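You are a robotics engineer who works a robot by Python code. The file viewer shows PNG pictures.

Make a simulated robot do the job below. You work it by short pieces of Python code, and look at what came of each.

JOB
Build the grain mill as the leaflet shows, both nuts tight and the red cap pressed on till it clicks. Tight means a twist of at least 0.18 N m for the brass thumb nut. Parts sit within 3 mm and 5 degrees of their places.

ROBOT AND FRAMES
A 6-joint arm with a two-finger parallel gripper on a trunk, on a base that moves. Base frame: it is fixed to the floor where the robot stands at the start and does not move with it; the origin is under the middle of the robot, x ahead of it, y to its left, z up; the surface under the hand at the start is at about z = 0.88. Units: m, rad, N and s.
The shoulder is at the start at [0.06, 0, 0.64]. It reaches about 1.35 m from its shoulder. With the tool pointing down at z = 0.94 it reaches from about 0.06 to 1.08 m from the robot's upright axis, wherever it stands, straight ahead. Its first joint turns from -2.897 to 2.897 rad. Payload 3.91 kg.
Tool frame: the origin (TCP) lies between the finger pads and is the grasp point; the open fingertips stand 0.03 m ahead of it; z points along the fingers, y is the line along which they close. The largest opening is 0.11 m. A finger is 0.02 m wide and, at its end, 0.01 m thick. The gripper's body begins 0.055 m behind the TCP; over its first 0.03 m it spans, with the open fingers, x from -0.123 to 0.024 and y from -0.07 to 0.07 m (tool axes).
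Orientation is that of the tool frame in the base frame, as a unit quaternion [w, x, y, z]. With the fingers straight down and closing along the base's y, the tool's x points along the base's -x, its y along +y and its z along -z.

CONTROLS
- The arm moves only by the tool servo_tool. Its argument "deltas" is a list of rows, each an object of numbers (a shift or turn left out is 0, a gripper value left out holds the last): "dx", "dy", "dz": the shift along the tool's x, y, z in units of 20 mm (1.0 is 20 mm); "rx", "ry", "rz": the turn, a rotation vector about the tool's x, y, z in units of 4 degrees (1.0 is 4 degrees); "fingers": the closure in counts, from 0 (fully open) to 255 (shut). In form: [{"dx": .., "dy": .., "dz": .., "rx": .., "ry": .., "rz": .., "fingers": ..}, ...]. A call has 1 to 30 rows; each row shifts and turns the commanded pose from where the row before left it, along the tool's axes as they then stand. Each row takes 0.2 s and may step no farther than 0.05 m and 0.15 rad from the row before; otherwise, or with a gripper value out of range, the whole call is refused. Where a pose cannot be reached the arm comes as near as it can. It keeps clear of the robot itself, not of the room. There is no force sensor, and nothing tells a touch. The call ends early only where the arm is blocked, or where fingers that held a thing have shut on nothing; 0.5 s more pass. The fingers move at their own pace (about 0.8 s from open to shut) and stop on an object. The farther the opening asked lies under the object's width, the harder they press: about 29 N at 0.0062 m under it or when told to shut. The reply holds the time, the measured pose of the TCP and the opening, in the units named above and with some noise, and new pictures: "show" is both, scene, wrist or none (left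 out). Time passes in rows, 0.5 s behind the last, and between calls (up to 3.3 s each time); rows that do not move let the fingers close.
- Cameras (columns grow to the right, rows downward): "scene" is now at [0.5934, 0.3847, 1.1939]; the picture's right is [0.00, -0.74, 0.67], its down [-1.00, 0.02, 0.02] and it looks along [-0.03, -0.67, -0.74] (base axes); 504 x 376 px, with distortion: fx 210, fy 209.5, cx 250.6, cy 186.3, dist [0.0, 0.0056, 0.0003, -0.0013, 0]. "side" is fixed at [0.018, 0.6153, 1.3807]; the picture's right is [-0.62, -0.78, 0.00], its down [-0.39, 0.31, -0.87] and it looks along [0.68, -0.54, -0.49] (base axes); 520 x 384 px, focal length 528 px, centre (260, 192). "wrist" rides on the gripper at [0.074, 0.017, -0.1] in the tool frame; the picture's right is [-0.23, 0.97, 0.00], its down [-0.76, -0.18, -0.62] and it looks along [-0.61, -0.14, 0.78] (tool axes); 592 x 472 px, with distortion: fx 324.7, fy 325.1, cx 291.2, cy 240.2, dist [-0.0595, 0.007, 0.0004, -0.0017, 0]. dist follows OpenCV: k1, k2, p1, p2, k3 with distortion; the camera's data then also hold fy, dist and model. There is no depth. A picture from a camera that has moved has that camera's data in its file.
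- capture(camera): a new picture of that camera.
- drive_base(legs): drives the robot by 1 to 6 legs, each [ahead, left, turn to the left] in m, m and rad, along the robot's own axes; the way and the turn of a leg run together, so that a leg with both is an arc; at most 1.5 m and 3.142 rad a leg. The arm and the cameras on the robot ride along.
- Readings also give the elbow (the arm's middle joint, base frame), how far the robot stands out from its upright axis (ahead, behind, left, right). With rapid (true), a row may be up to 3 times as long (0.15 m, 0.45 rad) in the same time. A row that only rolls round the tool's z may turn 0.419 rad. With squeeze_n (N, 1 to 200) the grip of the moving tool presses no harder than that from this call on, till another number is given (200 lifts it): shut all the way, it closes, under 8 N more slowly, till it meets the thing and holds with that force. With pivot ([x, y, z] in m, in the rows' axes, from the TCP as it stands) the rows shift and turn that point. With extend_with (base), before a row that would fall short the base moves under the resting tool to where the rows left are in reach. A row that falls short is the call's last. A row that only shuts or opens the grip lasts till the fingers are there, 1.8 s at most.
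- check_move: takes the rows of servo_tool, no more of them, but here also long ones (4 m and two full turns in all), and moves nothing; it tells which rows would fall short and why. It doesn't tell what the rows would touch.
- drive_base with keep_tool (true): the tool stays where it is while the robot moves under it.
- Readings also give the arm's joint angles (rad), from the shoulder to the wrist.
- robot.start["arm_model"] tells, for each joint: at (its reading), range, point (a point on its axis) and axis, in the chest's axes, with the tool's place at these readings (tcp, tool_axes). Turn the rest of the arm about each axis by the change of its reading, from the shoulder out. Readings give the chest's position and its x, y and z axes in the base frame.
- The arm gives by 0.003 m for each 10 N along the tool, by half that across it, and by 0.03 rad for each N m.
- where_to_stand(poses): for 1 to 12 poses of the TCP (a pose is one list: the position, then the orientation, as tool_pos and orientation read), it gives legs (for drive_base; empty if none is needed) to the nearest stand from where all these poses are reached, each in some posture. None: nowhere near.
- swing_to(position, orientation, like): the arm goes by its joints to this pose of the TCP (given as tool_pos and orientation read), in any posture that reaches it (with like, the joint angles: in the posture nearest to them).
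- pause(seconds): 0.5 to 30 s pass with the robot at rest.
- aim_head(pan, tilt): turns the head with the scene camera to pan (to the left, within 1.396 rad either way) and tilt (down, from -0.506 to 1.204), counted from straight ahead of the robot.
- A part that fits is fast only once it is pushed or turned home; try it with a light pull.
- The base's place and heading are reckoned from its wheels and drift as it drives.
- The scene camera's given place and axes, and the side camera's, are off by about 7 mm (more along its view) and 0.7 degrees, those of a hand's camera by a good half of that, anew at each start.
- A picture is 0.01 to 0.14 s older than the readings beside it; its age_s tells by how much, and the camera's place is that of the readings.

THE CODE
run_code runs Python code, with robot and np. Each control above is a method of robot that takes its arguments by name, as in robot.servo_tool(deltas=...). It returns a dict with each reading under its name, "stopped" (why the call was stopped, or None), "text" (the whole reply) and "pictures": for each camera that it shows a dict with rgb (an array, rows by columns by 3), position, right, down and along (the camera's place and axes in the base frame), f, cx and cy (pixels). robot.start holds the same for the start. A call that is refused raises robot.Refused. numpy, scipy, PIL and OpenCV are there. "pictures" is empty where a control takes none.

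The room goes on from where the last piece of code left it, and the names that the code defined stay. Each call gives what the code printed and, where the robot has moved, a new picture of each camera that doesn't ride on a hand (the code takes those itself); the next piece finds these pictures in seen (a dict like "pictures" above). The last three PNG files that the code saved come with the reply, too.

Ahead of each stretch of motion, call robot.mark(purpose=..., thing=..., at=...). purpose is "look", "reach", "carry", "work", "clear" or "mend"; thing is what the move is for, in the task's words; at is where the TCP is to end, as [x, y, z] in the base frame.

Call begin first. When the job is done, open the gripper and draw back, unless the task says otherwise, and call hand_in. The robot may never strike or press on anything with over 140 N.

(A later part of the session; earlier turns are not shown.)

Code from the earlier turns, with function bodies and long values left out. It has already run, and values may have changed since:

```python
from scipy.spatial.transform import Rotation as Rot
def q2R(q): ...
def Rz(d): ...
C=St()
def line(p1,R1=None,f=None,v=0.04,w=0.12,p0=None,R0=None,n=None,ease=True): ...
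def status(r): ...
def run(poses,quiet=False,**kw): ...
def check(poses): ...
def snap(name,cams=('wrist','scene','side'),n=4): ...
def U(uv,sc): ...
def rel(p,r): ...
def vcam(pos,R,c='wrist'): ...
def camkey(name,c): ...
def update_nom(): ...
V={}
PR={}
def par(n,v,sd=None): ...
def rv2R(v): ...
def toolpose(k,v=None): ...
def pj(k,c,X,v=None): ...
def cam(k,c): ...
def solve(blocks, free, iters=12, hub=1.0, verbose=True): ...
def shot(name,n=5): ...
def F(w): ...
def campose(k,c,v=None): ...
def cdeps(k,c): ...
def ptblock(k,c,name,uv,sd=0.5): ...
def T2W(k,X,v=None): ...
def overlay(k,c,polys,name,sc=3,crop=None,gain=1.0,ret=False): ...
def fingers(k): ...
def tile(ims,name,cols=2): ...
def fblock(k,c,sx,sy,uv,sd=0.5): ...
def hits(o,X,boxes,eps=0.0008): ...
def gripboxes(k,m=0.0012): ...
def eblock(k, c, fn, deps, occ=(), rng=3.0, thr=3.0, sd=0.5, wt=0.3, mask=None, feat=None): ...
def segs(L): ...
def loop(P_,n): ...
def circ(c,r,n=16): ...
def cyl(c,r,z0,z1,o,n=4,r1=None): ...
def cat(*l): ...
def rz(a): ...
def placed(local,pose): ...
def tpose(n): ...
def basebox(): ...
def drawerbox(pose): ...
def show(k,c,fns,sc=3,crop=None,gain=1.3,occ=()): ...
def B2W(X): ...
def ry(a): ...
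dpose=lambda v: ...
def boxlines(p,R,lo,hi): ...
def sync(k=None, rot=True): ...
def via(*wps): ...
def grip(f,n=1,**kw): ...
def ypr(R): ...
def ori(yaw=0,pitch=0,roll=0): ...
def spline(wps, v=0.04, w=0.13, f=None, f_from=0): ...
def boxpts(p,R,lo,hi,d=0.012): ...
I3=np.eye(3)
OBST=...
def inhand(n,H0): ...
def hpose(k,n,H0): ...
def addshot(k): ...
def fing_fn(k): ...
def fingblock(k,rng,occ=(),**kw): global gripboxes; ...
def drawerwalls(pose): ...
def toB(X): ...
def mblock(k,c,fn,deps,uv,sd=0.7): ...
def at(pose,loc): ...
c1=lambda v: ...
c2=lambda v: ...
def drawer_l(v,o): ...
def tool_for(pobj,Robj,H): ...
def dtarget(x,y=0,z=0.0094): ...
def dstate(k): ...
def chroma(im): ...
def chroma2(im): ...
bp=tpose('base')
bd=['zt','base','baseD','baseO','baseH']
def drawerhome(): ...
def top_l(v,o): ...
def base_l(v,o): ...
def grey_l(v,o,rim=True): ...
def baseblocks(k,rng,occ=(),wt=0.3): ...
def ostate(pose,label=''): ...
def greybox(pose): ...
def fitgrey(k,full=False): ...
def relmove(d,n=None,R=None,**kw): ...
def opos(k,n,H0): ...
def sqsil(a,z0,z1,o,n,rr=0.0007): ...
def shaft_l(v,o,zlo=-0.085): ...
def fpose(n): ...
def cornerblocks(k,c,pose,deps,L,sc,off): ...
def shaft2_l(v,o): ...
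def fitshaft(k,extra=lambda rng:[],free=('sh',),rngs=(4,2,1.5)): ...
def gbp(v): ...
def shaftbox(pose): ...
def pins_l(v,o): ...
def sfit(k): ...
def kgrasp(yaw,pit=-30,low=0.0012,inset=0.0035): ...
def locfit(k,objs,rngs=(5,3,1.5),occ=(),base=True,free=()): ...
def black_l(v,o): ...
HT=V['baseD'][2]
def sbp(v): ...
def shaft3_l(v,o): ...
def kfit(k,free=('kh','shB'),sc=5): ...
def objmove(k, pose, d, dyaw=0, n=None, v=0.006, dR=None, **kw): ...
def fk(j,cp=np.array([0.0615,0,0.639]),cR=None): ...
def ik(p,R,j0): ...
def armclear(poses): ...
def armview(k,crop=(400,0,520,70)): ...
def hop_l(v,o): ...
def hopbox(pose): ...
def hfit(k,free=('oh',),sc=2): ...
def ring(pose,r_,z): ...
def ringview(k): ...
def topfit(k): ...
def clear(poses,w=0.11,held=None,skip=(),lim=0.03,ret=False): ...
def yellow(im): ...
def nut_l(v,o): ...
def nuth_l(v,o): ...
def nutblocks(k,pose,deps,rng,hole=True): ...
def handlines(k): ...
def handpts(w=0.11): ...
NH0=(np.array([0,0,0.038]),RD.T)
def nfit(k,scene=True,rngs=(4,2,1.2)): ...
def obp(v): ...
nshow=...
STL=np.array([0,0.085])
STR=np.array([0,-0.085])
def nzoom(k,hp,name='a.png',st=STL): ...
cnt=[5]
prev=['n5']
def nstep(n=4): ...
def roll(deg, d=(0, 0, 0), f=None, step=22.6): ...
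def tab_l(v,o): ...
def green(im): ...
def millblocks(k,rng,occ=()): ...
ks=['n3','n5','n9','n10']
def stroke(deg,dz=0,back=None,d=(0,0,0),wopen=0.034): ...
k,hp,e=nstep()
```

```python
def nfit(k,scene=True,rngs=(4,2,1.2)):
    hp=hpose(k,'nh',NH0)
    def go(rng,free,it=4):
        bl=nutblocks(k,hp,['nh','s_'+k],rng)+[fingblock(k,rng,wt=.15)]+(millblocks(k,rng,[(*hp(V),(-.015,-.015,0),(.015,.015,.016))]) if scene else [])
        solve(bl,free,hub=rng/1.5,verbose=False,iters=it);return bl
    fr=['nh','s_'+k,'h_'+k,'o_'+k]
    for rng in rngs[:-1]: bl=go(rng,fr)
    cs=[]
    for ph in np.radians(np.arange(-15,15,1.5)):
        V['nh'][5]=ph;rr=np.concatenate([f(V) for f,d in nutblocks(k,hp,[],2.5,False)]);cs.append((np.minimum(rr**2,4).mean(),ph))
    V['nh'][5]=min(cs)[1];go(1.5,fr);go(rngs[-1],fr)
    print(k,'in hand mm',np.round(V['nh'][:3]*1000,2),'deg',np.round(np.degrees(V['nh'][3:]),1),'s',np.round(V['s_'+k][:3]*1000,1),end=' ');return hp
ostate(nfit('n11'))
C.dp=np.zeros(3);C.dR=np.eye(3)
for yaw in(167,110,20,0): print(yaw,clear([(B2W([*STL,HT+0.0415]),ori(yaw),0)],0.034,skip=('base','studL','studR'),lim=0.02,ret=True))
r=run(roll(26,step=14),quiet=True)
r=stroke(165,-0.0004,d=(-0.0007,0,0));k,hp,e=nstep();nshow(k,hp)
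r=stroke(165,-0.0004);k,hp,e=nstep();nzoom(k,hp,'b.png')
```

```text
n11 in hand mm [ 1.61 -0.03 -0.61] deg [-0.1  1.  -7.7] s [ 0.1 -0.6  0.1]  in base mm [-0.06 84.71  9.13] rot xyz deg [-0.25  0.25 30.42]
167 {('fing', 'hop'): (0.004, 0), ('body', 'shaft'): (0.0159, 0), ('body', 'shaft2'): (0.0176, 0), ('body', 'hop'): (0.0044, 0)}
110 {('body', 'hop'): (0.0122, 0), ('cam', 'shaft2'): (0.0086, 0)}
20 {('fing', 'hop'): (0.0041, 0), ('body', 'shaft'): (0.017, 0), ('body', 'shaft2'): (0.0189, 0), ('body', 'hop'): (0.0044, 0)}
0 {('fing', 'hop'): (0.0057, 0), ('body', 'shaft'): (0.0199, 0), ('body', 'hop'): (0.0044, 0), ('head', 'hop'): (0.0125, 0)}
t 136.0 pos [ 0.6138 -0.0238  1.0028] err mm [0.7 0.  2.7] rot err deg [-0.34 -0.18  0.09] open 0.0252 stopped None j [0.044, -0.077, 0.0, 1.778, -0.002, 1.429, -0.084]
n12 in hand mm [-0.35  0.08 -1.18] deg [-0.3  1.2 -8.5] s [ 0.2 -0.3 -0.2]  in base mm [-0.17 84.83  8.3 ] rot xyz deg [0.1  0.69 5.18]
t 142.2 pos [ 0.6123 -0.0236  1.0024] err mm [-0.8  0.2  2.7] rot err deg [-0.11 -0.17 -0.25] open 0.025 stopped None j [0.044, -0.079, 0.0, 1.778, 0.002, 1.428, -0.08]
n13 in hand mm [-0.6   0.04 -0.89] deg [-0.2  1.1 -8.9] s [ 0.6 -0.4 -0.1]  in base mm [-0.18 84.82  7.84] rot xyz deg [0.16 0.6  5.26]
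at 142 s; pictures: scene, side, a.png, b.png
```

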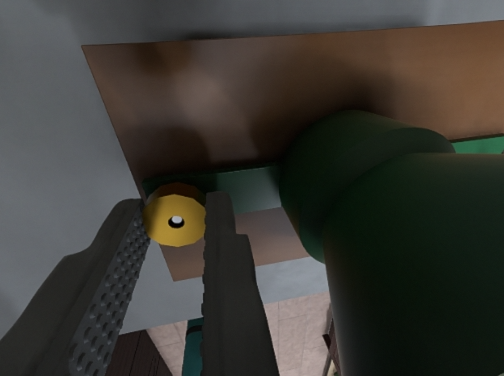

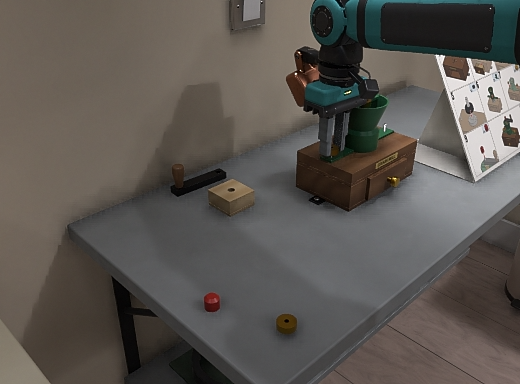

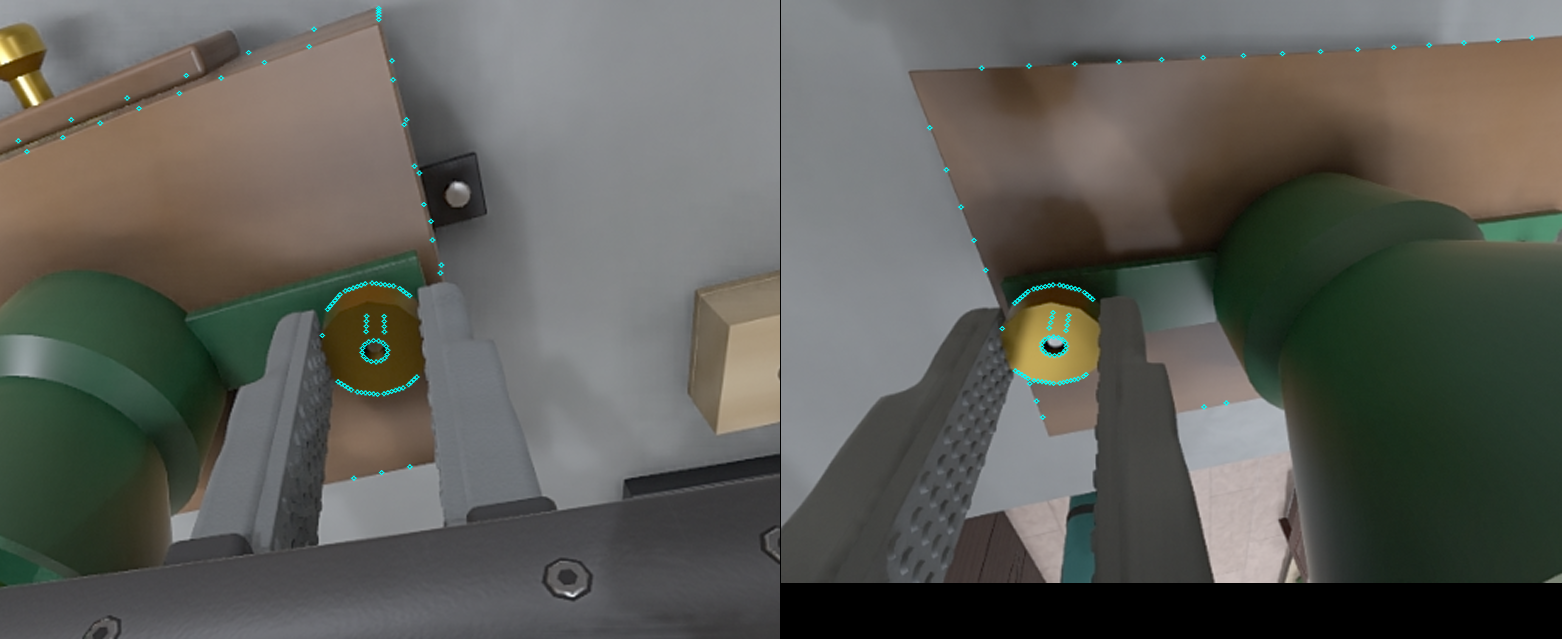

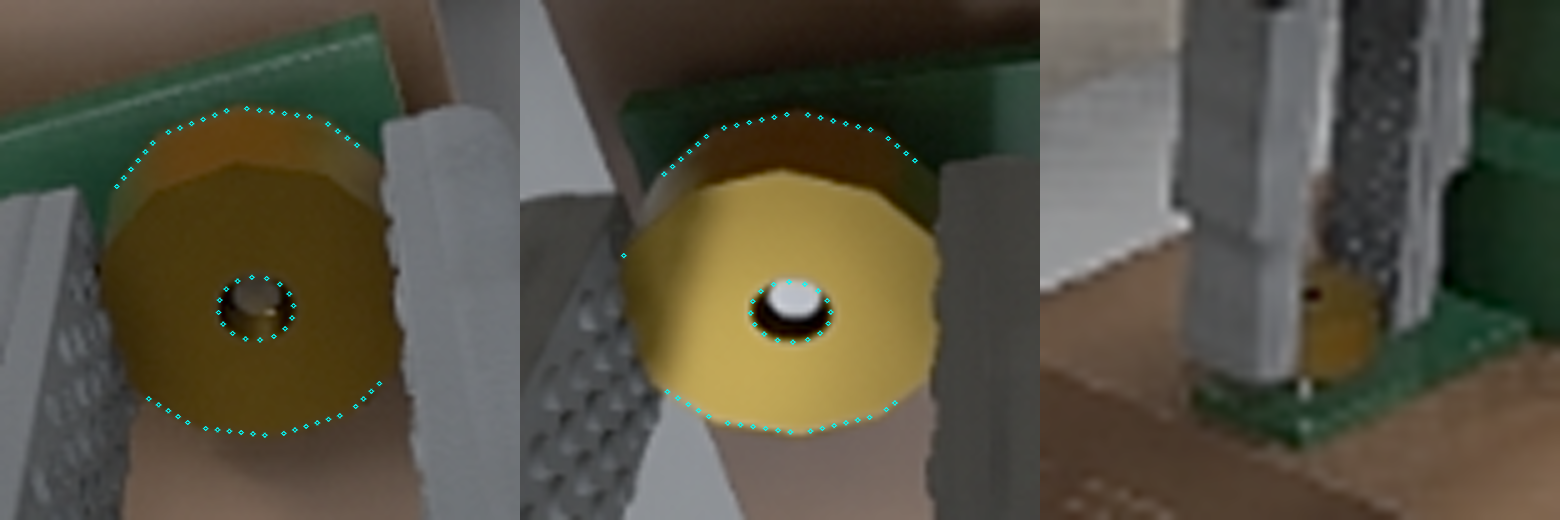

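```python
def stroke(deg,dz=0,back=None,d=(0,0,0),wopen=0.034):
    f=F(wopen);back=deg if back is None else back
    r=run([(C.p,C.R,f)]+roll(-back,d,f,23.8),quiet=True)
    if r['stopped']: return r
    return run([(C.p,C.R,255)]+roll(deg,(0,0,dz),255,22.8))
for i in range(5):
    z=e[2];ph=V['nh'][5]
    r=stroke(165,-0.00035);k,hp,e=nstep()
    if r['stopped'] or r['opening']>0.0256 or abs(V['nh'][5]-ph)>0.05 or z-e[2]<0.0002: break
nzoom(k,hp)
```

```text
t 147.7 pos [ 0.6135 -0.0247  1.0005] err mm [ 0.4 -0.9  1.2] rot err deg [-0.11 -0.29 -0.02] open 0.0252 stopped None j [0.045, -0.079, 0.0, 1.78, 0.003, 1.426, -0.082]
n14 in hand mm [-0.15  0.05 -1.43] deg [-0.3  1.4 -8.6] s [ 1.  -0.2 -0.1]  in base mm [-0.21 84.85  7.39] rot xyz deg [0.36 0.78 5.06]
t 152.9 pos [ 0.6147 -0.0244  1.0018] err mm [ 1.6 -0.6  2.8] rot err deg [-0.23 -0.17 -0.25] open 0.025 stopped None j [0.044, -0.077, 0.0, 1.78, 0.002, 1.428, -0.079]
n15 in hand mm [-0.58  0.03 -0.57] deg [-0.2  1.1 -8.8] s [ 0.1  0.  -0.3]  in base mm [-0.12 84.79  6.98] rot xyz deg [0.14 0.61 5.05]
t 158.0 pos [ 0.6144 -0.0246  1.0017] err mm [ 1.3 -0.8  3.1] rot err deg [ 0.12 -0.17  0.09] open 0.0253 stopped None j [0.047, -0.077, 0.0, 1.78, 0.007, 1.428, -0.087]
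n16 in hand mm [-0.83  0.04 -0.2 ] deg [-0.1  1.1 -8.6] s [ 0.4 -0.4 -0.5]  in base mm [-0.18 84.69  6.66] rot xyz deg [0.38 0.64 5.22]
t 163.1 pos [ 0.6135 -0.0244  1.0003] err mm [ 0.4 -0.6  2. ] rot err deg [ 0.01 -0.4  -0.02] open 0.025 stopped None j [0.045, -0.079, 0.0, 1.784, 0.002, 1.421, -0.082]
n17 in hand mm [-0.34  0.09 -0.61] deg [-0.5  1.2 -8.3] s [ 0.4 -0.2 -0.2]  in base mm [-0.09 84.91  5.85] rot xyz deg [0.5  0.52 4.77]
t 168.3 pos [ 0.6117 -0.0237  1.0008] err mm [-1.4  0.1  2.9] rot err deg [-0.23 -0.06 -0.25] open 0.0261 stopped None j [0.044, -0.077, 0.0, 1.78, 0.0, 1.429, -0.079]
n18 in hand mm [-1.8   0.07  0.63] deg [-0.3  0.9  3.8] s [ 0.3 -0.2 -0. ]  in base mm [-0.18 84.82  5.7 ] rot xyz deg [ 0.36  0.52 -7.49]
at 168 s; pictures: scene, side, a.png
```

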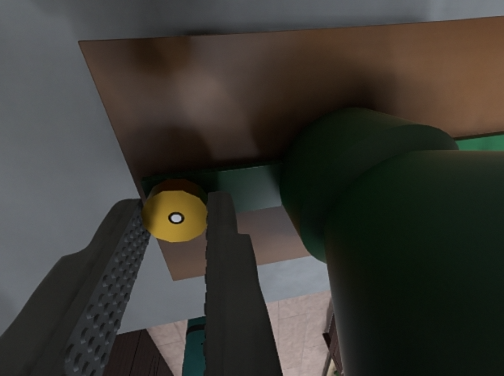

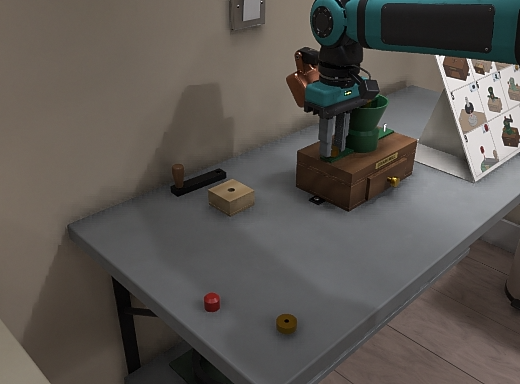

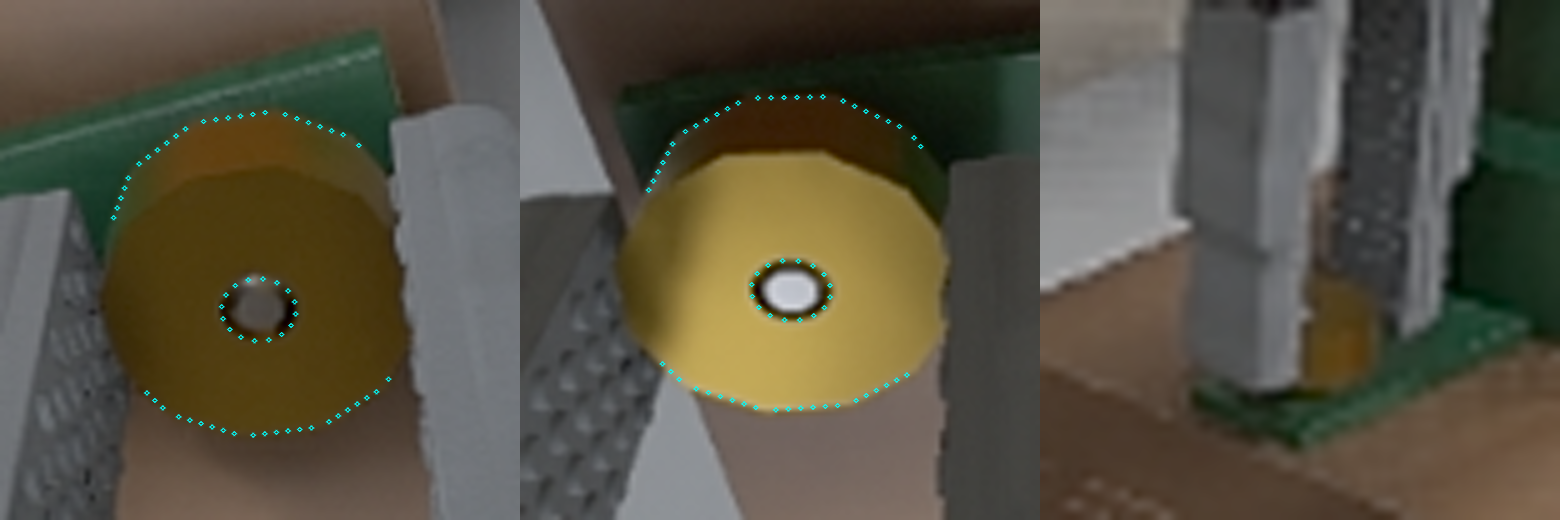

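```python
r=run(roll(7,step=3.5));k,hp,e=nstep(6);nzoom(k,hp)
par('nB',[V['p_nutB'][0],V['p_nutB'][1],0]);nb=tpose('nB');cs=[]
for ph in np.radians(np.arange(-15,15,3)):
    V['nB'][2]=ph
    for i in range(2):
        bl=[eblock(k_,c,placed(nut_l,nb),['nB'],(),2.5,feat=yellow) for k_,c in(('n0','scene'),('start','wrist'),('r2','scene'))]
        PR['nB']=(V['nB'].copy(),np.array([.01,.01,1e-4]));solve(bl,['nB'],verbose=False,iters=2)
    rr=np.concatenate([f(V) for f,d in bl]);cs.append((round(float(np.minimum(rr**2,4).mean()),3),round(float(np.degrees(ph)))))
print(cs,V['nB'])
```

```text
t 169.3 pos [ 0.6109 -0.0233  1.0014] err mm [-2.2  0.5  3.5] rot err deg [-0.13 -0.06 -0.59] open 0.0252 stopped None j [0.044, -0.079, 0.0, 1.782, 0.002, 1.431, 0.051]
n19 in hand mm [-2.83 -0.01  0.63] deg [ 0.   1.  -3.6] s [ 0.5 -0.4 -0.4]  in base mm [-0.23 84.86  5.59] rot xyz deg [ 0.2   0.7  -7.53]
[(1.203, -15), (1.186, -12), (1.179, -9), (1.068, -6), (1.104, -3), (1.259, 0), (1.231, 3), (1.285, 6), (1.249, 9), (1.176, 12)] [0.3958 0.2686 0.2094]
at 169 s; pictures: scene, side, a.png
```

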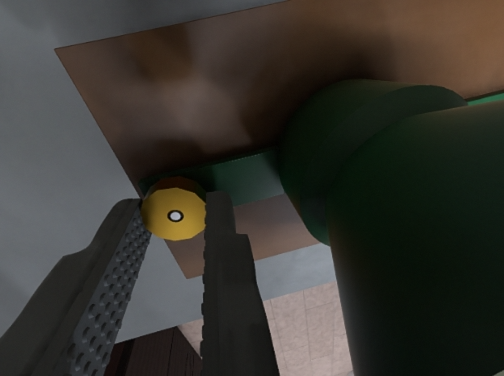

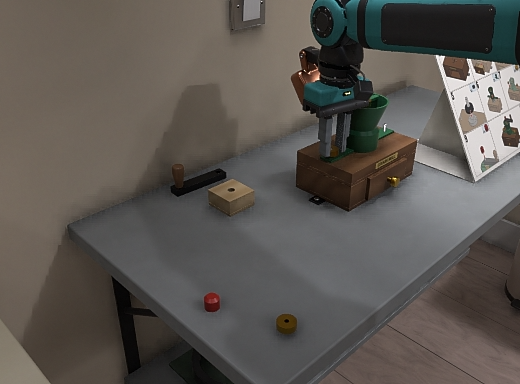

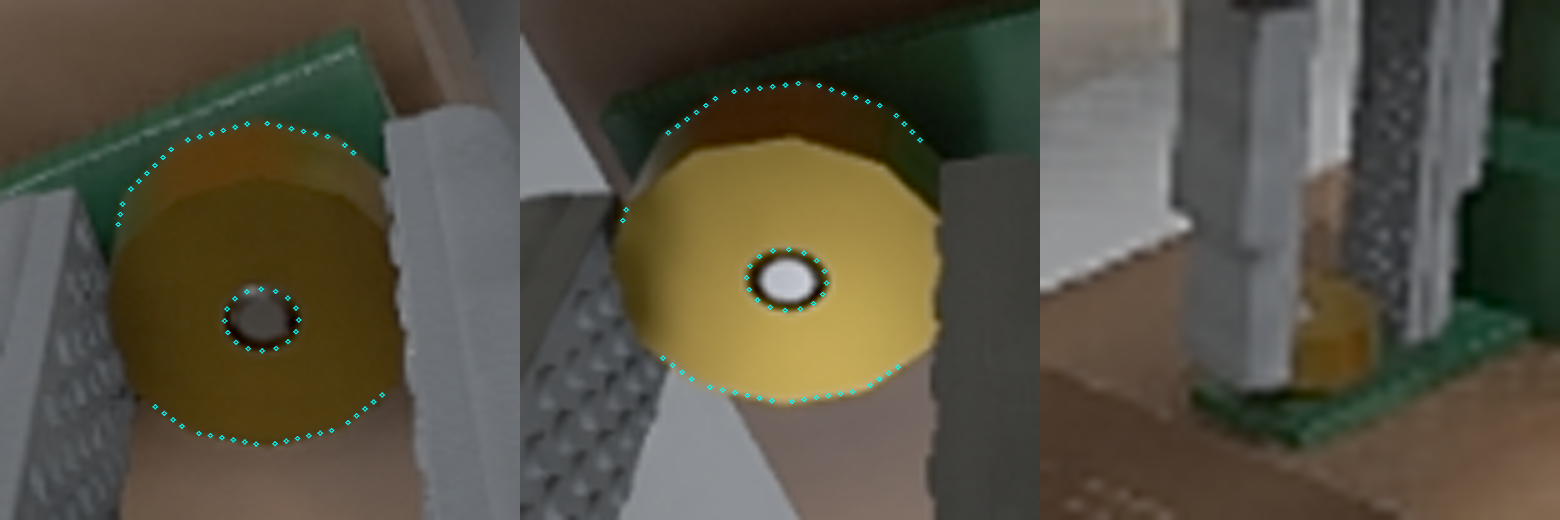

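```python
robot.mark(purpose='clear',thing='brass thumb nut',at=[0.61,-0.01,1.03])
r=grip(F(0.034))
OBST['nutA']=(B2W([*STL,HT]),I3,(-.013,-.013,0),(.013,.013,.021))
C.dp=np.array([0,0,0.002]);C.dR=np.eye(3);NB=V['nB'][:2].copy()
path=spline([[0.611,-0.016,1.025,-3,0],[0.53,0.11,1.04,8,0],[0.41,0.25,0.985,20,0],[*NB,0.945,22,0]],v=0.04,f=F(0.044),f_from=4)
clear(path[:4],0.034);clear(path[4:],0.044)
robot.mark(purpose='reach',thing='brass thumb nut',at=[*NB,0.918])
r=run(path);a=shot('m0',5);V['h_m0'][:]=V['h_n19']
for rng in(5,2): solve([fingblock('m0',rng)],['h_m0','o_m0'],hub=rng/1.5,verbose=False)
PR['nB']=(V['nB'].copy(),np.ones(3))
for rng in(4,2): solve(nutblocks('m0',nb,['nB'],rng)+[fingblock('m0',1.5,wt=.15)],['nB','h_m0','o_m0'],verbose=False)
cs=[]
for ph in np.radians(np.arange(-15,15,1.5)):
    V['nB'][2]=ph;rr=np.concatenate([f(V) for f,d in nutblocks('m0',nb,[],2.5,False)]);cs.append((np.minimum(rr**2,4).mean(),ph))
V['nB'][2]=min(cs)[1];solve(nutblocks('m0',nb,['nB'],1.5)+[fingblock('m0',1.5,wt=.15)],['nB','h_m0','o_m0','s_m0']);print(V['nB'],np.degrees(V['nB'][2]))
sync('m0');G=np.r_[V['nB'][:2],V['zt']+0.0378];yw=np.degrees(V['nB'][2]);yw+=30*round((22-yw)/30)
r=run(via((G,ori(yw),dict(v=0.008))));a=shot('m1',3);V['h_m1'][:]=V['h_m0']
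for rng in(4,2,1.2): solve(nutblocks('m1',nb,[],rng)+[fingblock('m1',rng,wt=.15)],['s_m1','h_m1','o_m1'],verbose=False)
e=Rz(yw).T@(toolpose('m1')[0]-G);print(e)
C.dp=np.zeros(3);C.dR=np.eye(3)
for yaw in(45,40,35,30,0,-55,-60,-65): print(yaw,[clear([(B2W([*STR,HT+z]),ori(yaw),0)],0.034,skip=('base','studL','studR'),lim=0.017,ret=True) for z in(0.0425,)])
```

```text
t 169.9 pos [ 0.6109 -0.0234  1.0012] err mm [-2.2  0.4  3.3] rot err deg [-0.25  0.06 -0.24] open 0.0342 stopped None j [0.044, -0.079, 0.0, 1.782, 0.0, 1.433, 0.044]
4 rows; {('fing', 'base'): (0.0276, 0), ('fing', 'studL'): (0.0133, 0), ('fing', 'nutA'): (0.0065, 0), ('fing', 'hop'): (0.0083, 0), ('body', 'shaft'): (0.0248, 0), ('body', 'shaft2'): (0.024, 0), ('body', 'hop'): (0.0203, 0), ('head', 'hop'): (0.0218, 0)}
9 rows; {('fing', 'nutB'): (0.0178, 8)}
t 173.2 pos [0.3962 0.2709 0.9443] err mm [0.4 2.3 1.3] rot err deg [ 0.02 -0.11 -0.21] open 0.0445 stopped None j [-0.679, -0.271, 0.0, 2.058, -0.002, 1.351, 0.3]
n 210 rms 0.66 med 0.26
[ 0.3956  0.2684 -0.0658] -3.7682352582638274
t 174.8 pos [0.3971 0.2669 0.9192] err mm [2.3 0.6 3.4] rot err deg [ 0.11 -0.07 -0.44] open 0.0445 stopped None j [-0.672, -0.267, 0.0, 2.103, 0.0, 1.306, 0.218]
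[-0.0001 -0.0015  0.0015]
45 [{('fing', 'hop'): (0.0076, 0), ('body', 'hop'): (0.0054, 0), ('head', 'hop'): (0.0, 0)}]
40 [{('fing', 'hop'): (0.0063, 0), ('body', 'hop'): (0.0054, 0), ('head', 'hop'): (0.0027, 0)}]
35 [{('fing', 'hop'): (0.0053, 0), ('body', 'shaft'): (0.0163, 0), ('body', 'hop'): (0.0054, 0), ('head', 'hop'): (0.0067, 0)}]
30 [{('fing', 'hop'): (0.0046, 0), ('body', 'shaft'): (0.016, 0), ('body', 'hop'): (0.0054, 0), ('head', 'hop'): (0.0095, 0)}]
0 [{('fing', 'hop'): (0.0057, 0), ('body', 'hop'): (0.0054, 0)}]
-55 [{('body', 'hop'): (0.0062, 0), ('cam', 'shaft2'): (0.0121, 0)}]
-60 [{('body', 'hop'): (0.0085, 0), ('head', 'leaflet'): (0.0117, 0), ('cam', 'shaft2'): (0.0096, 0)}]
-65 [{('body', 'hop'): (0.0109, 0), ('head', 'leaflet'): (0.0049, 0), ('cam', 'shaft2'): (0.0096, 0)}]
at 175 s; pictures: scene, side
```

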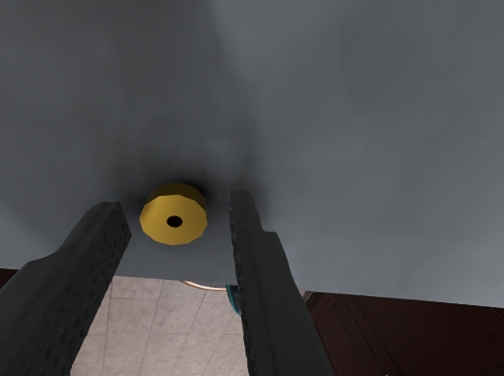

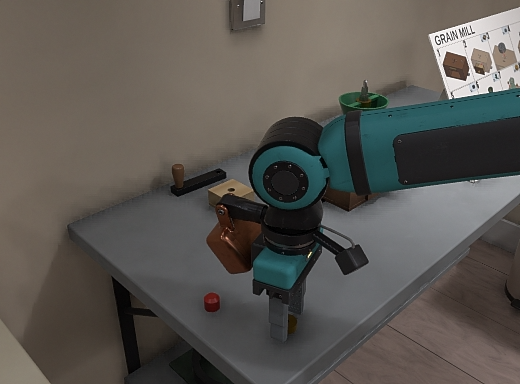

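```python
pg_=C.p+[0,0,-0.0014]
r=run([(pg_,C.R,None),(pg_,C.R,255),(pg_,C.R,255)]);a=shot('m2',3);V['h_m2'][:]=V['h_m1'];V['nh'][:]=0
hp=nfit('m2',False);sync('m2');HN=inhand('nh',NH0)(V)
RE=ori(26);E=B2W([*STR,HT+0.020+0.010])-RE@HN[0];print(E)
p0=C.p+C.dp
path=spline([[p0[0]+.003,p0[1]-.006,0.97,26],[0.49,0.06,1.11,22],[0.575,-0.14,1.135,20],[0.628,-0.191,1.09,24],[*E,26]],v=0.036);clear(path,0.027,boxpts(*HN,(-.014,-.014,0),(.014,.014,.015)),skip=('nutB',));armclear(path+[(B2W([*STR,HT+.042])-C.dp,RE,0)])
```

```text
t 176.1 pos [0.3974 0.2671 0.9182] err mm [2.6 0.8 3.8] rot err deg [-0.03  0.02 -0.44] open 0.025 stopped None j [-0.672, -0.265, 0.0, 2.105, 0.0, 1.304, 0.218]
m2 in hand mm [-0.35  0.09 -0.18] deg [-0.3  0.6 -7.9] s [-0.  0. -0.] [ 0.6317 -0.1934  1.0248]
22 rows; {('fing', 'table'): (0.0223, 0), ('held', 'table'): (0.0143, 0), ('held', 'hop'): (0.0175, 18), ('fing', 'hop'): (0.0071, 19), ('body', 'leaflet'): (0.0177, 18), ('body', 'shaft2'): (0.0176, 21), ('fing', 'studR'): (0.0205, 21), ('held', 'studR'): (0.0086, 21), ('body', 'shaft'): (0.0271, 21), ('head', 'hop'): (0.0281, 21), ('held', 'base'): (0.0299, 21)}
forearm-leaflet (0.0524, 22)
at 176 s; pictures: scene, side
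```

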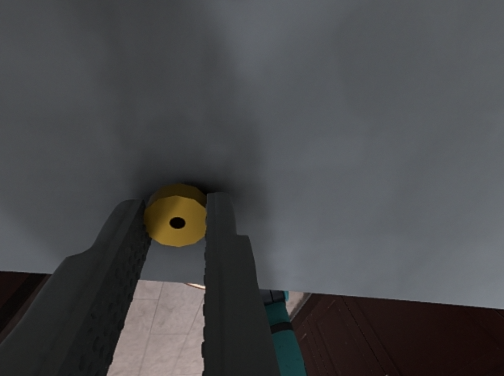

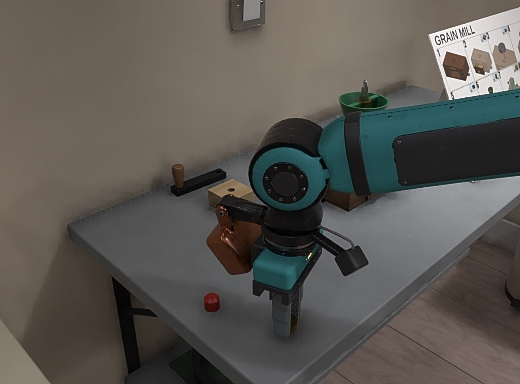

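```python
path=spline([[p0[0]+.003,p0[1]-.006,0.97,26],[0.49,0.06,1.11,24],[0.58,-0.145,1.135,24],[E[0],E[1]-0.001,1.09,26]],v=0.036)[:-1]
path+=line(E-C.dp,C.dR.T@RE,p0=path[-1][0],R0=path[-1][1],v=0.014)
clear(path,0.027,boxpts(*HN,(-.014,-.014,0),(.014,.014,.015)),skip=('nutB',))
robot.mark(purpose='carry',thing='brass thumb nut',at=(E-[0,0,0.02]).tolist())
r=run(path);prev[0]='m2';k,hp,e=nstep(5);nshow(k,hp)
if np.linalg.norm(e[:2]-STR)<0.005 and e[2]>0.024:
    r=relmove([(STR[0]-e[0])*.8,(STR[1]-e[1])*.55,0.0215-e[2]],n=4);k,hp,e=nstep(5)
nzoom(k,hp,'b.png',STR)
```

```text
26 rows; {('fing', 'table'): (0.0224, 0), ('held', 'table'): (0.0144, 0), ('held', 'hop'): (0.0168, 19), ('fing', 'hop'): (0.0063, 22), ('body', 'leaflet'): (0.0185, 19), ('body', 'shaft2'): (0.0174, 24), ('held', 'studR'): (0.0086, 25), ('fing', 'studR'): (0.0205, 25), ('body', 'shaft'): (0.0271, 25), ('head', 'hop'): (0.0281, 25), ('held', 'base'): (0.0299, 25)}
t 182.3 pos [ 0.629  -0.196   1.0228] err mm [-0.8 -1.8  1.6] rot err deg [ 0.24  0.14 -0.66] open 0.025 stopped None j [0.335, 0.005, 0.0, 1.653, 0.003, 1.484, -0.785]
n20 in hand mm [-0.8  -0.01  0.24] deg [-0.1  0.1 -8.5] s [ 0.2 -0.6 -0.3]  in base mm [ -2.99 -87.91  27.8 ] rot xyz deg [ 0.29  0.31 28.59]
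t 183.5 pos [ 0.6307 -0.1924  1.019 ] err mm [-1.3 -0.   4.1] rot err deg [ 0.13  0.11 -0.66] open 0.025 stopped None j [0.326, 0.007, 0.0, 1.66, 0.003, 1.477, -0.778]
n21 in hand mm [-0.58 -0.08 -0.06] deg [ 0.2  0.4 -7.7] s [ 0.3 -0.5 -0.2]  in base mm [ -0.8  -84.21  24.03] rot xyz deg [-0.13  0.28 27.89]
at 184 s; pictures: scene, side, a.png, b.png
```

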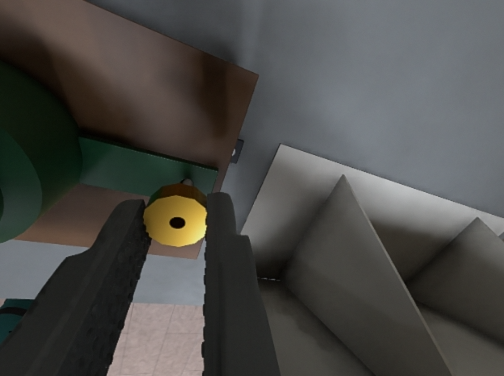

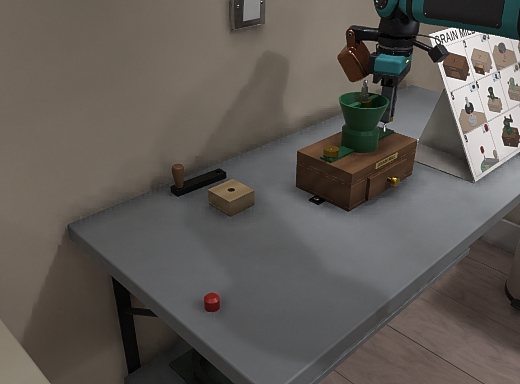

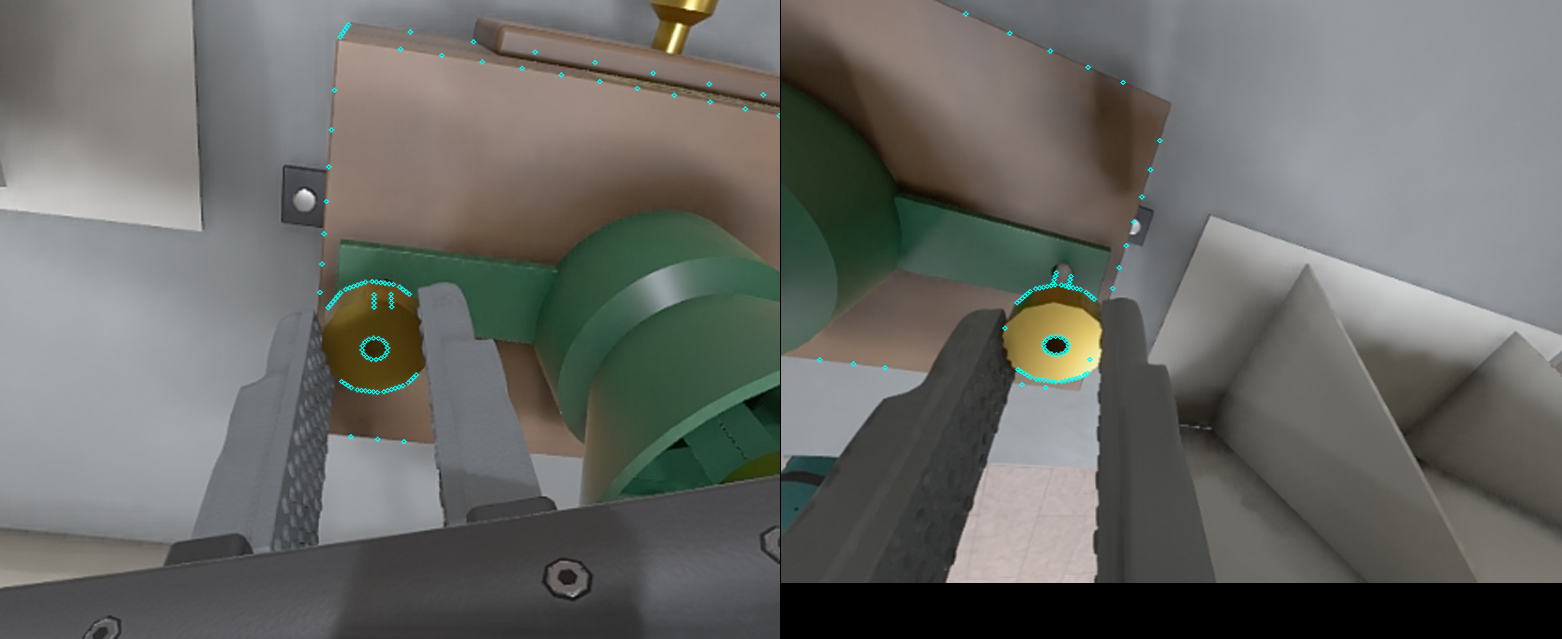

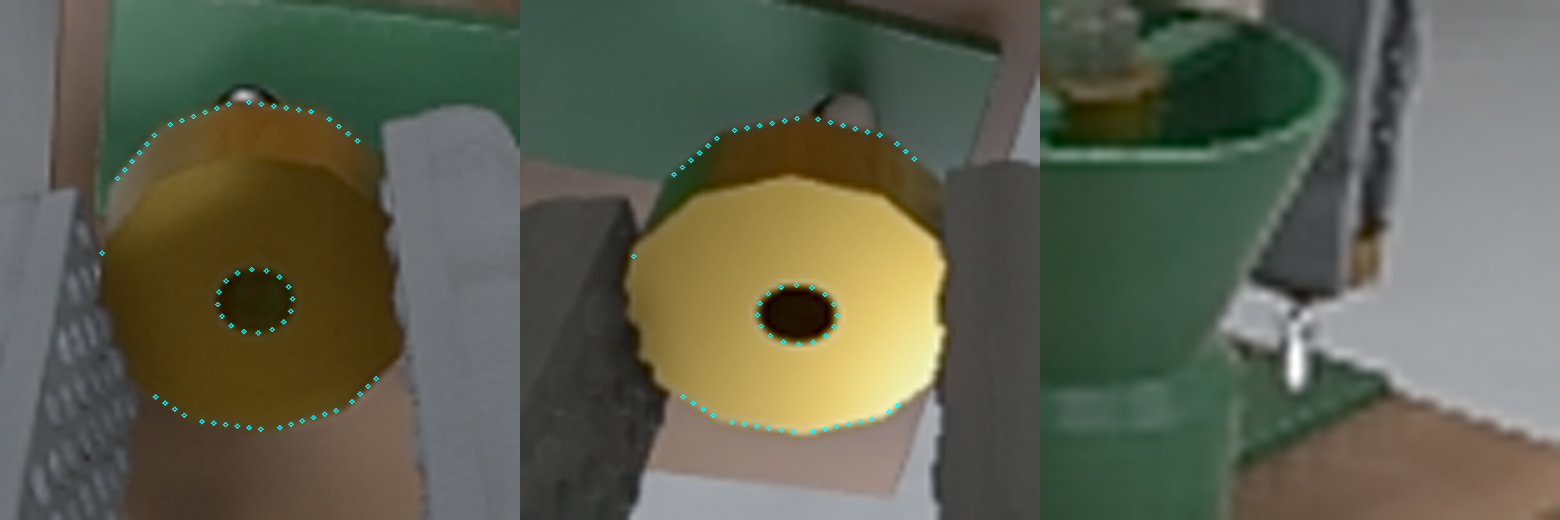

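```python
r=relmove([0.0006,-0.0005,-0.006],n=4);k,hp,e=nstep(5)
if e[2]<0.0192 and np.linalg.norm(e[:2]-STR)<0.001:
    r=relmove([0,0,0.0098-e[2]-0.002],n=4);k,hp,e=nstep(5)
nzoom(k,hp,'a.png',STR)
```

```text
t 185.0 pos [ 0.6308 -0.1928  1.0122] err mm [-1.8  0.   3.3] rot err deg [ 0.24  0.14 -0.18] open 0.025 stopped None j [0.328, 0.007, 0.0, 1.669, 0.003, 1.464, -0.789]
n22 in hand mm [-0.47  0.03 -0.17] deg [-0.   0.5 -8.2] s [ 0.2 -0.   0.1]  in base mm [ -0.53 -84.75  18.17] rot xyz deg [ 0.07  0.54 28.81]
t 186.3 pos [ 0.6314 -0.1941  1.0044] err mm [-1.2 -1.3  5.9] rot err deg [ 0.13  0.11 -0.18] open 0.025 stopped None j [0.328, 0.009, 0.0, 1.684, 0.002, 1.447, -0.787]
n23 in hand mm [-0.39  0.03 -0.01] deg [ 0.   0.5 -7.4] s [ 0.1  0.3 -0.2]  in base mm [ -0.32 -85.1    9.57] rot xyz deg [-0.1   0.47 28.02]
at 186 s; pictures: scene, side, a.png
```

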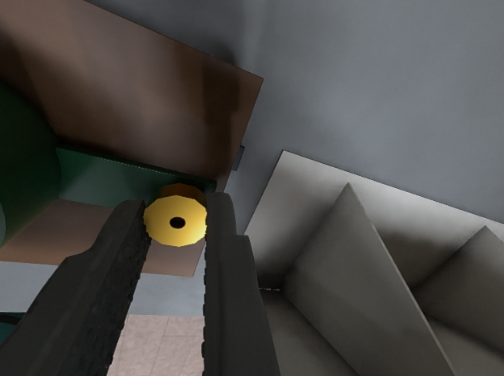

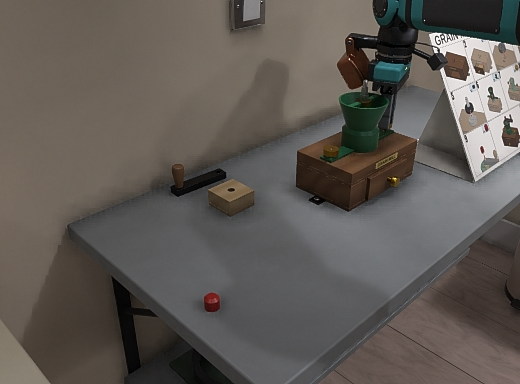

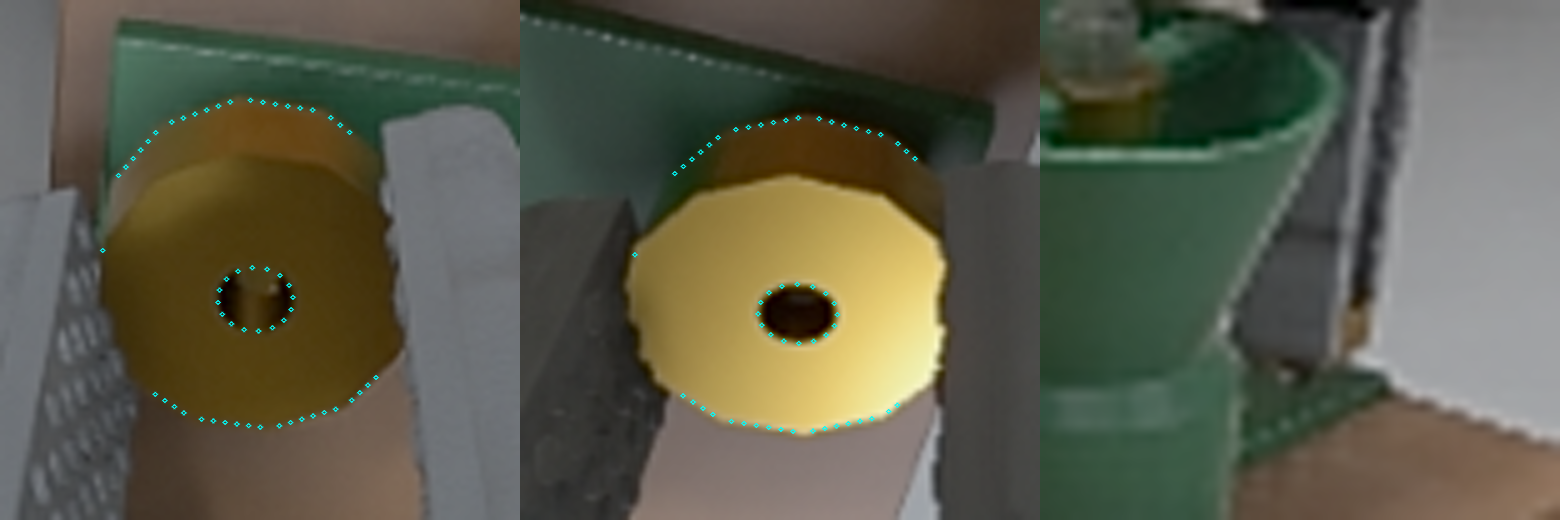

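```python
robot.mark(purpose='work',thing='brass thumb nut',at=B2W([*STR,HT+0.043]).tolist())
r=run(roll(80,step=20));k,hp,e=nstep()
tile([overlay(k,'side',[],0,5,(330,0,486,150),1.5,1),overlay('h10','side',[],0,5,(330,0,486,150),1.5,1)],'b.png')
if not r['stopped'] and abs(np.degrees(Rot.from_matrix(q2R(r['orientation'])@C.R.T).as_rotvec())[2])<1:
    r=stroke(80,0,d=(0,0,0.0015));k,hp,e=nstep()
nzoom(k,hp,'a.png',STR)
```

```text
t 187.6 pos [ 0.6318 -0.1926  1.0045] err mm [-0.8  0.2  6. ] rot err deg [ 0.01  0.01 -0.01] open 0.025 stopped None j [0.326, 0.007, 0.0, 1.686, 0.003, 1.445, 0.607]
n24 in hand mm [-0.33  0.21  0.08] deg [-0.5  1.5 -6.9] s [ 0.6 -0.3 -0.2]  in base mm [ -0.08 -84.72   9.01] rot xyz deg [  1.57   0.29 -52.33]
t 191.5 pos [ 0.6305 -0.193   1.0029] err mm [-2.1 -0.2  2.9] rot err deg [ 0.32  0.11 -0.32] open 0.0259 stopped None j [0.328, 0.01, 0.0, 1.686, 0.005, 1.447, 0.611]
n25 in hand mm [-0.37  0.22 -1.11] deg [ -0.6   0.9 -15.7] s [ 0.8 -0.2 -0.5]  in base mm [ -0.12 -84.76   9.02] rot xyz deg [  1.43   0.13 -43.89]
at 192 s; pictures: scene, side, b.png, a.png
```

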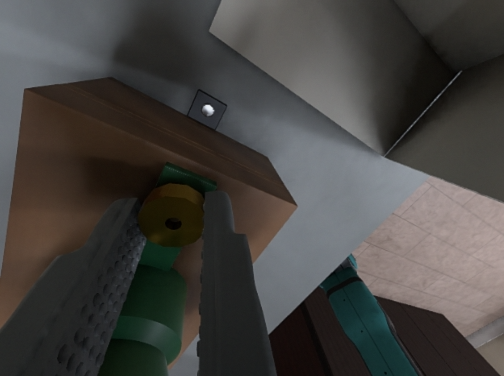

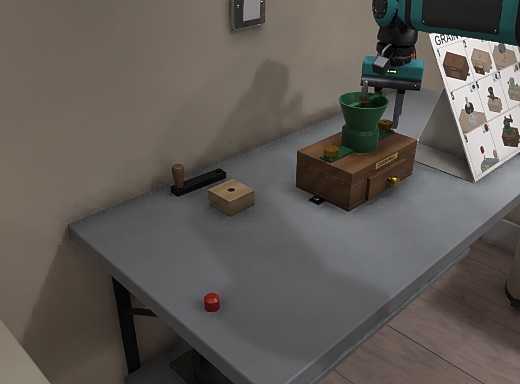

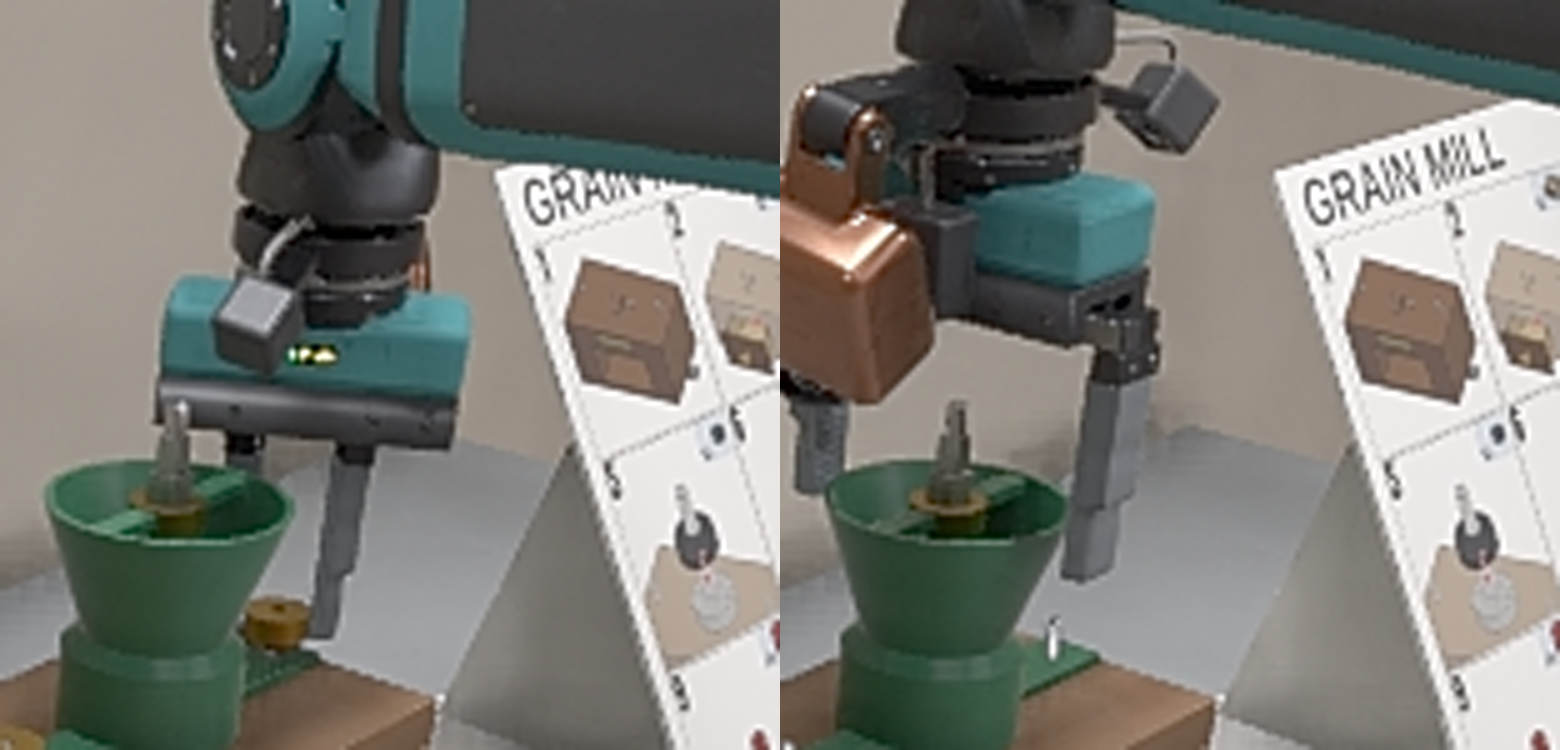

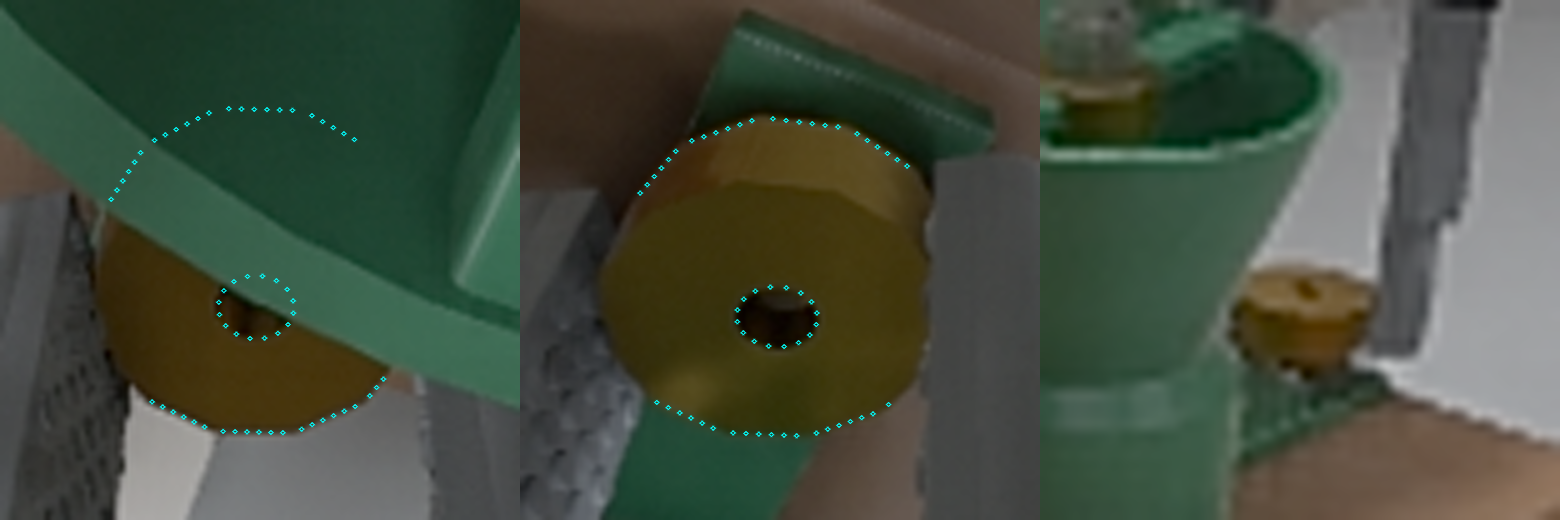

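```python
def nutblocks(k,pose,deps,rng,hole=True):
    oc=hopbox(obp)[1:]
    return [eblock(k,c,placed(nut_l,pose),deps,oc,rng,feat=yellow) for c in('wrist','scene')]+([eblock(k,c,placed(nuth_l,pose),deps,oc,min(rng,2.5)) for c in('wrist','scene')] if hole else [])
r=stroke(88,-0.0002,back=84);k,hp,e=nstep(3)
for i in range(6):
    if r['stopped']: break
    r=stroke(88,0,d=(0,0,-0.0005*(i%2)));k,hp,e=nstep(3)
nzoom(k,hp,'a.png',STR)
```

```text
t 195.8 pos [ 0.6304 -0.1927  1.0035] err mm [-2.2  0.1  3.7] rot err deg [-0.09  0.06 -0.16] open 0.0265 stopped None j [0.326, 0.007, 0.0, 1.688, 0.002, 1.443, 0.679]
n26 in hand mm [-0.6   0.37 -0.23] deg [-0.6  1.4  7.2] s [ 0.4 -0.1 -0.5]  in base mm [ -0.05 -84.81   8.65] rot xyz deg [  1.56  -0.01 -70.55]
t 199.5 pos [ 0.6315 -0.1939  1.0037] err mm [-1.1 -1.1  3.9] rot err deg [-0.05 -0.1  -0.16] open 0.0267 stopped None j [0.328, 0.007, 0.0, 1.688, 0.003, 1.442, 0.677]
n27 in hand mm [ 0.58  0.33 -0.3 ] deg [-0.5  1.7  6.2] s [ 0.2 -0.2 -0.6]  in base mm [  0.01 -84.61   8.29] rot xyz deg [  1.77   0.05 -69.63]
t 203.5 pos [ 0.6315 -0.1924  1.0023] err mm [-1.1  0.4  3. ] rot err deg [ 0.32  0.09 -0.32] open 0.0268 stopped None j [0.328, 0.009, 0.0, 1.688, 0.005, 1.445, 0.682]
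n28 in hand mm [-0.17  0.29 -1.28] deg [-0.5  1.6  4.9] s [-0.  -0.2 -0.5]  in base mm [  0.06 -84.71   8.01] rot xyz deg [  1.93   0.22 -68.47]
t 207.2 pos [ 0.6314 -0.1938  1.0024] err mm [-1.2 -1.   3.1] rot err deg [ 0.06  0.1  -0.58] open 0.0267 stopped None j [0.326, 0.009, 0.0, 1.688, 0.002, 1.443, 0.686]
n29 in hand mm [ 0.25  0.4  -0.6 ] deg [-0.6  1.4  3.5] s [ 0.2 -0.1 -0.3]  in base mm [ -0.07 -84.83   7.84] rot xyz deg [  1.62   0.05 -67.32]
t 211.2 pos [ 0.6312 -0.193   1.0014] err mm [-1.4 -0.2  2.6] rot err deg [ 0.01  0.   -0.47] open 0.0269 stopped None j [0.325, 0.007, 0.0, 1.691, 0.0, 1.438, 0.689]
n30 in hand mm [-0.25  0.3  -1.75] deg [-0.5  1.6  2.4] s [ 0.1 -0.1 -0.4]  in base mm [ -0.01 -84.78   7.67] rot xyz deg [  1.63   0.15 -66.19]
t 214.9 pos [ 0.6323 -0.1941  1.0022] err mm [-0.3 -1.3  3.4] rot err deg [-0.15 -0.04 -0.48] open 0.0269 stopped None j [0.328, 0.007, 0.0, 1.689, 0.0, 1.44, 0.686]
n31 in hand mm [-0.07  0.19 -0.83] deg [-0.5  1.9  0.2] s [-0.   0.1 -0.4]  in base mm [  0.01 -84.74   7.42] rot xyz deg [  1.84   0.28 -63.95]
t 218.8 pos [ 0.6318 -0.1919  1.0007] err mm [-0.8  0.9  2.4] rot err deg [0.07 0.36 0.09] open 0.027 stopped None j [0.326, 0.01, 0.0, 1.688, 0.002, 1.447, 0.677]
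n32 in hand mm [-0.83  0.27 -0.78] deg [-0.5  1.7 -1.7] s [ 0.3 -0.3 -0.3]  in base mm [ -0.03 -84.59   6.97] rot xyz deg [  1.96   0.62 -61.51]
at 219 s; pictures: scene, side, a.png
```

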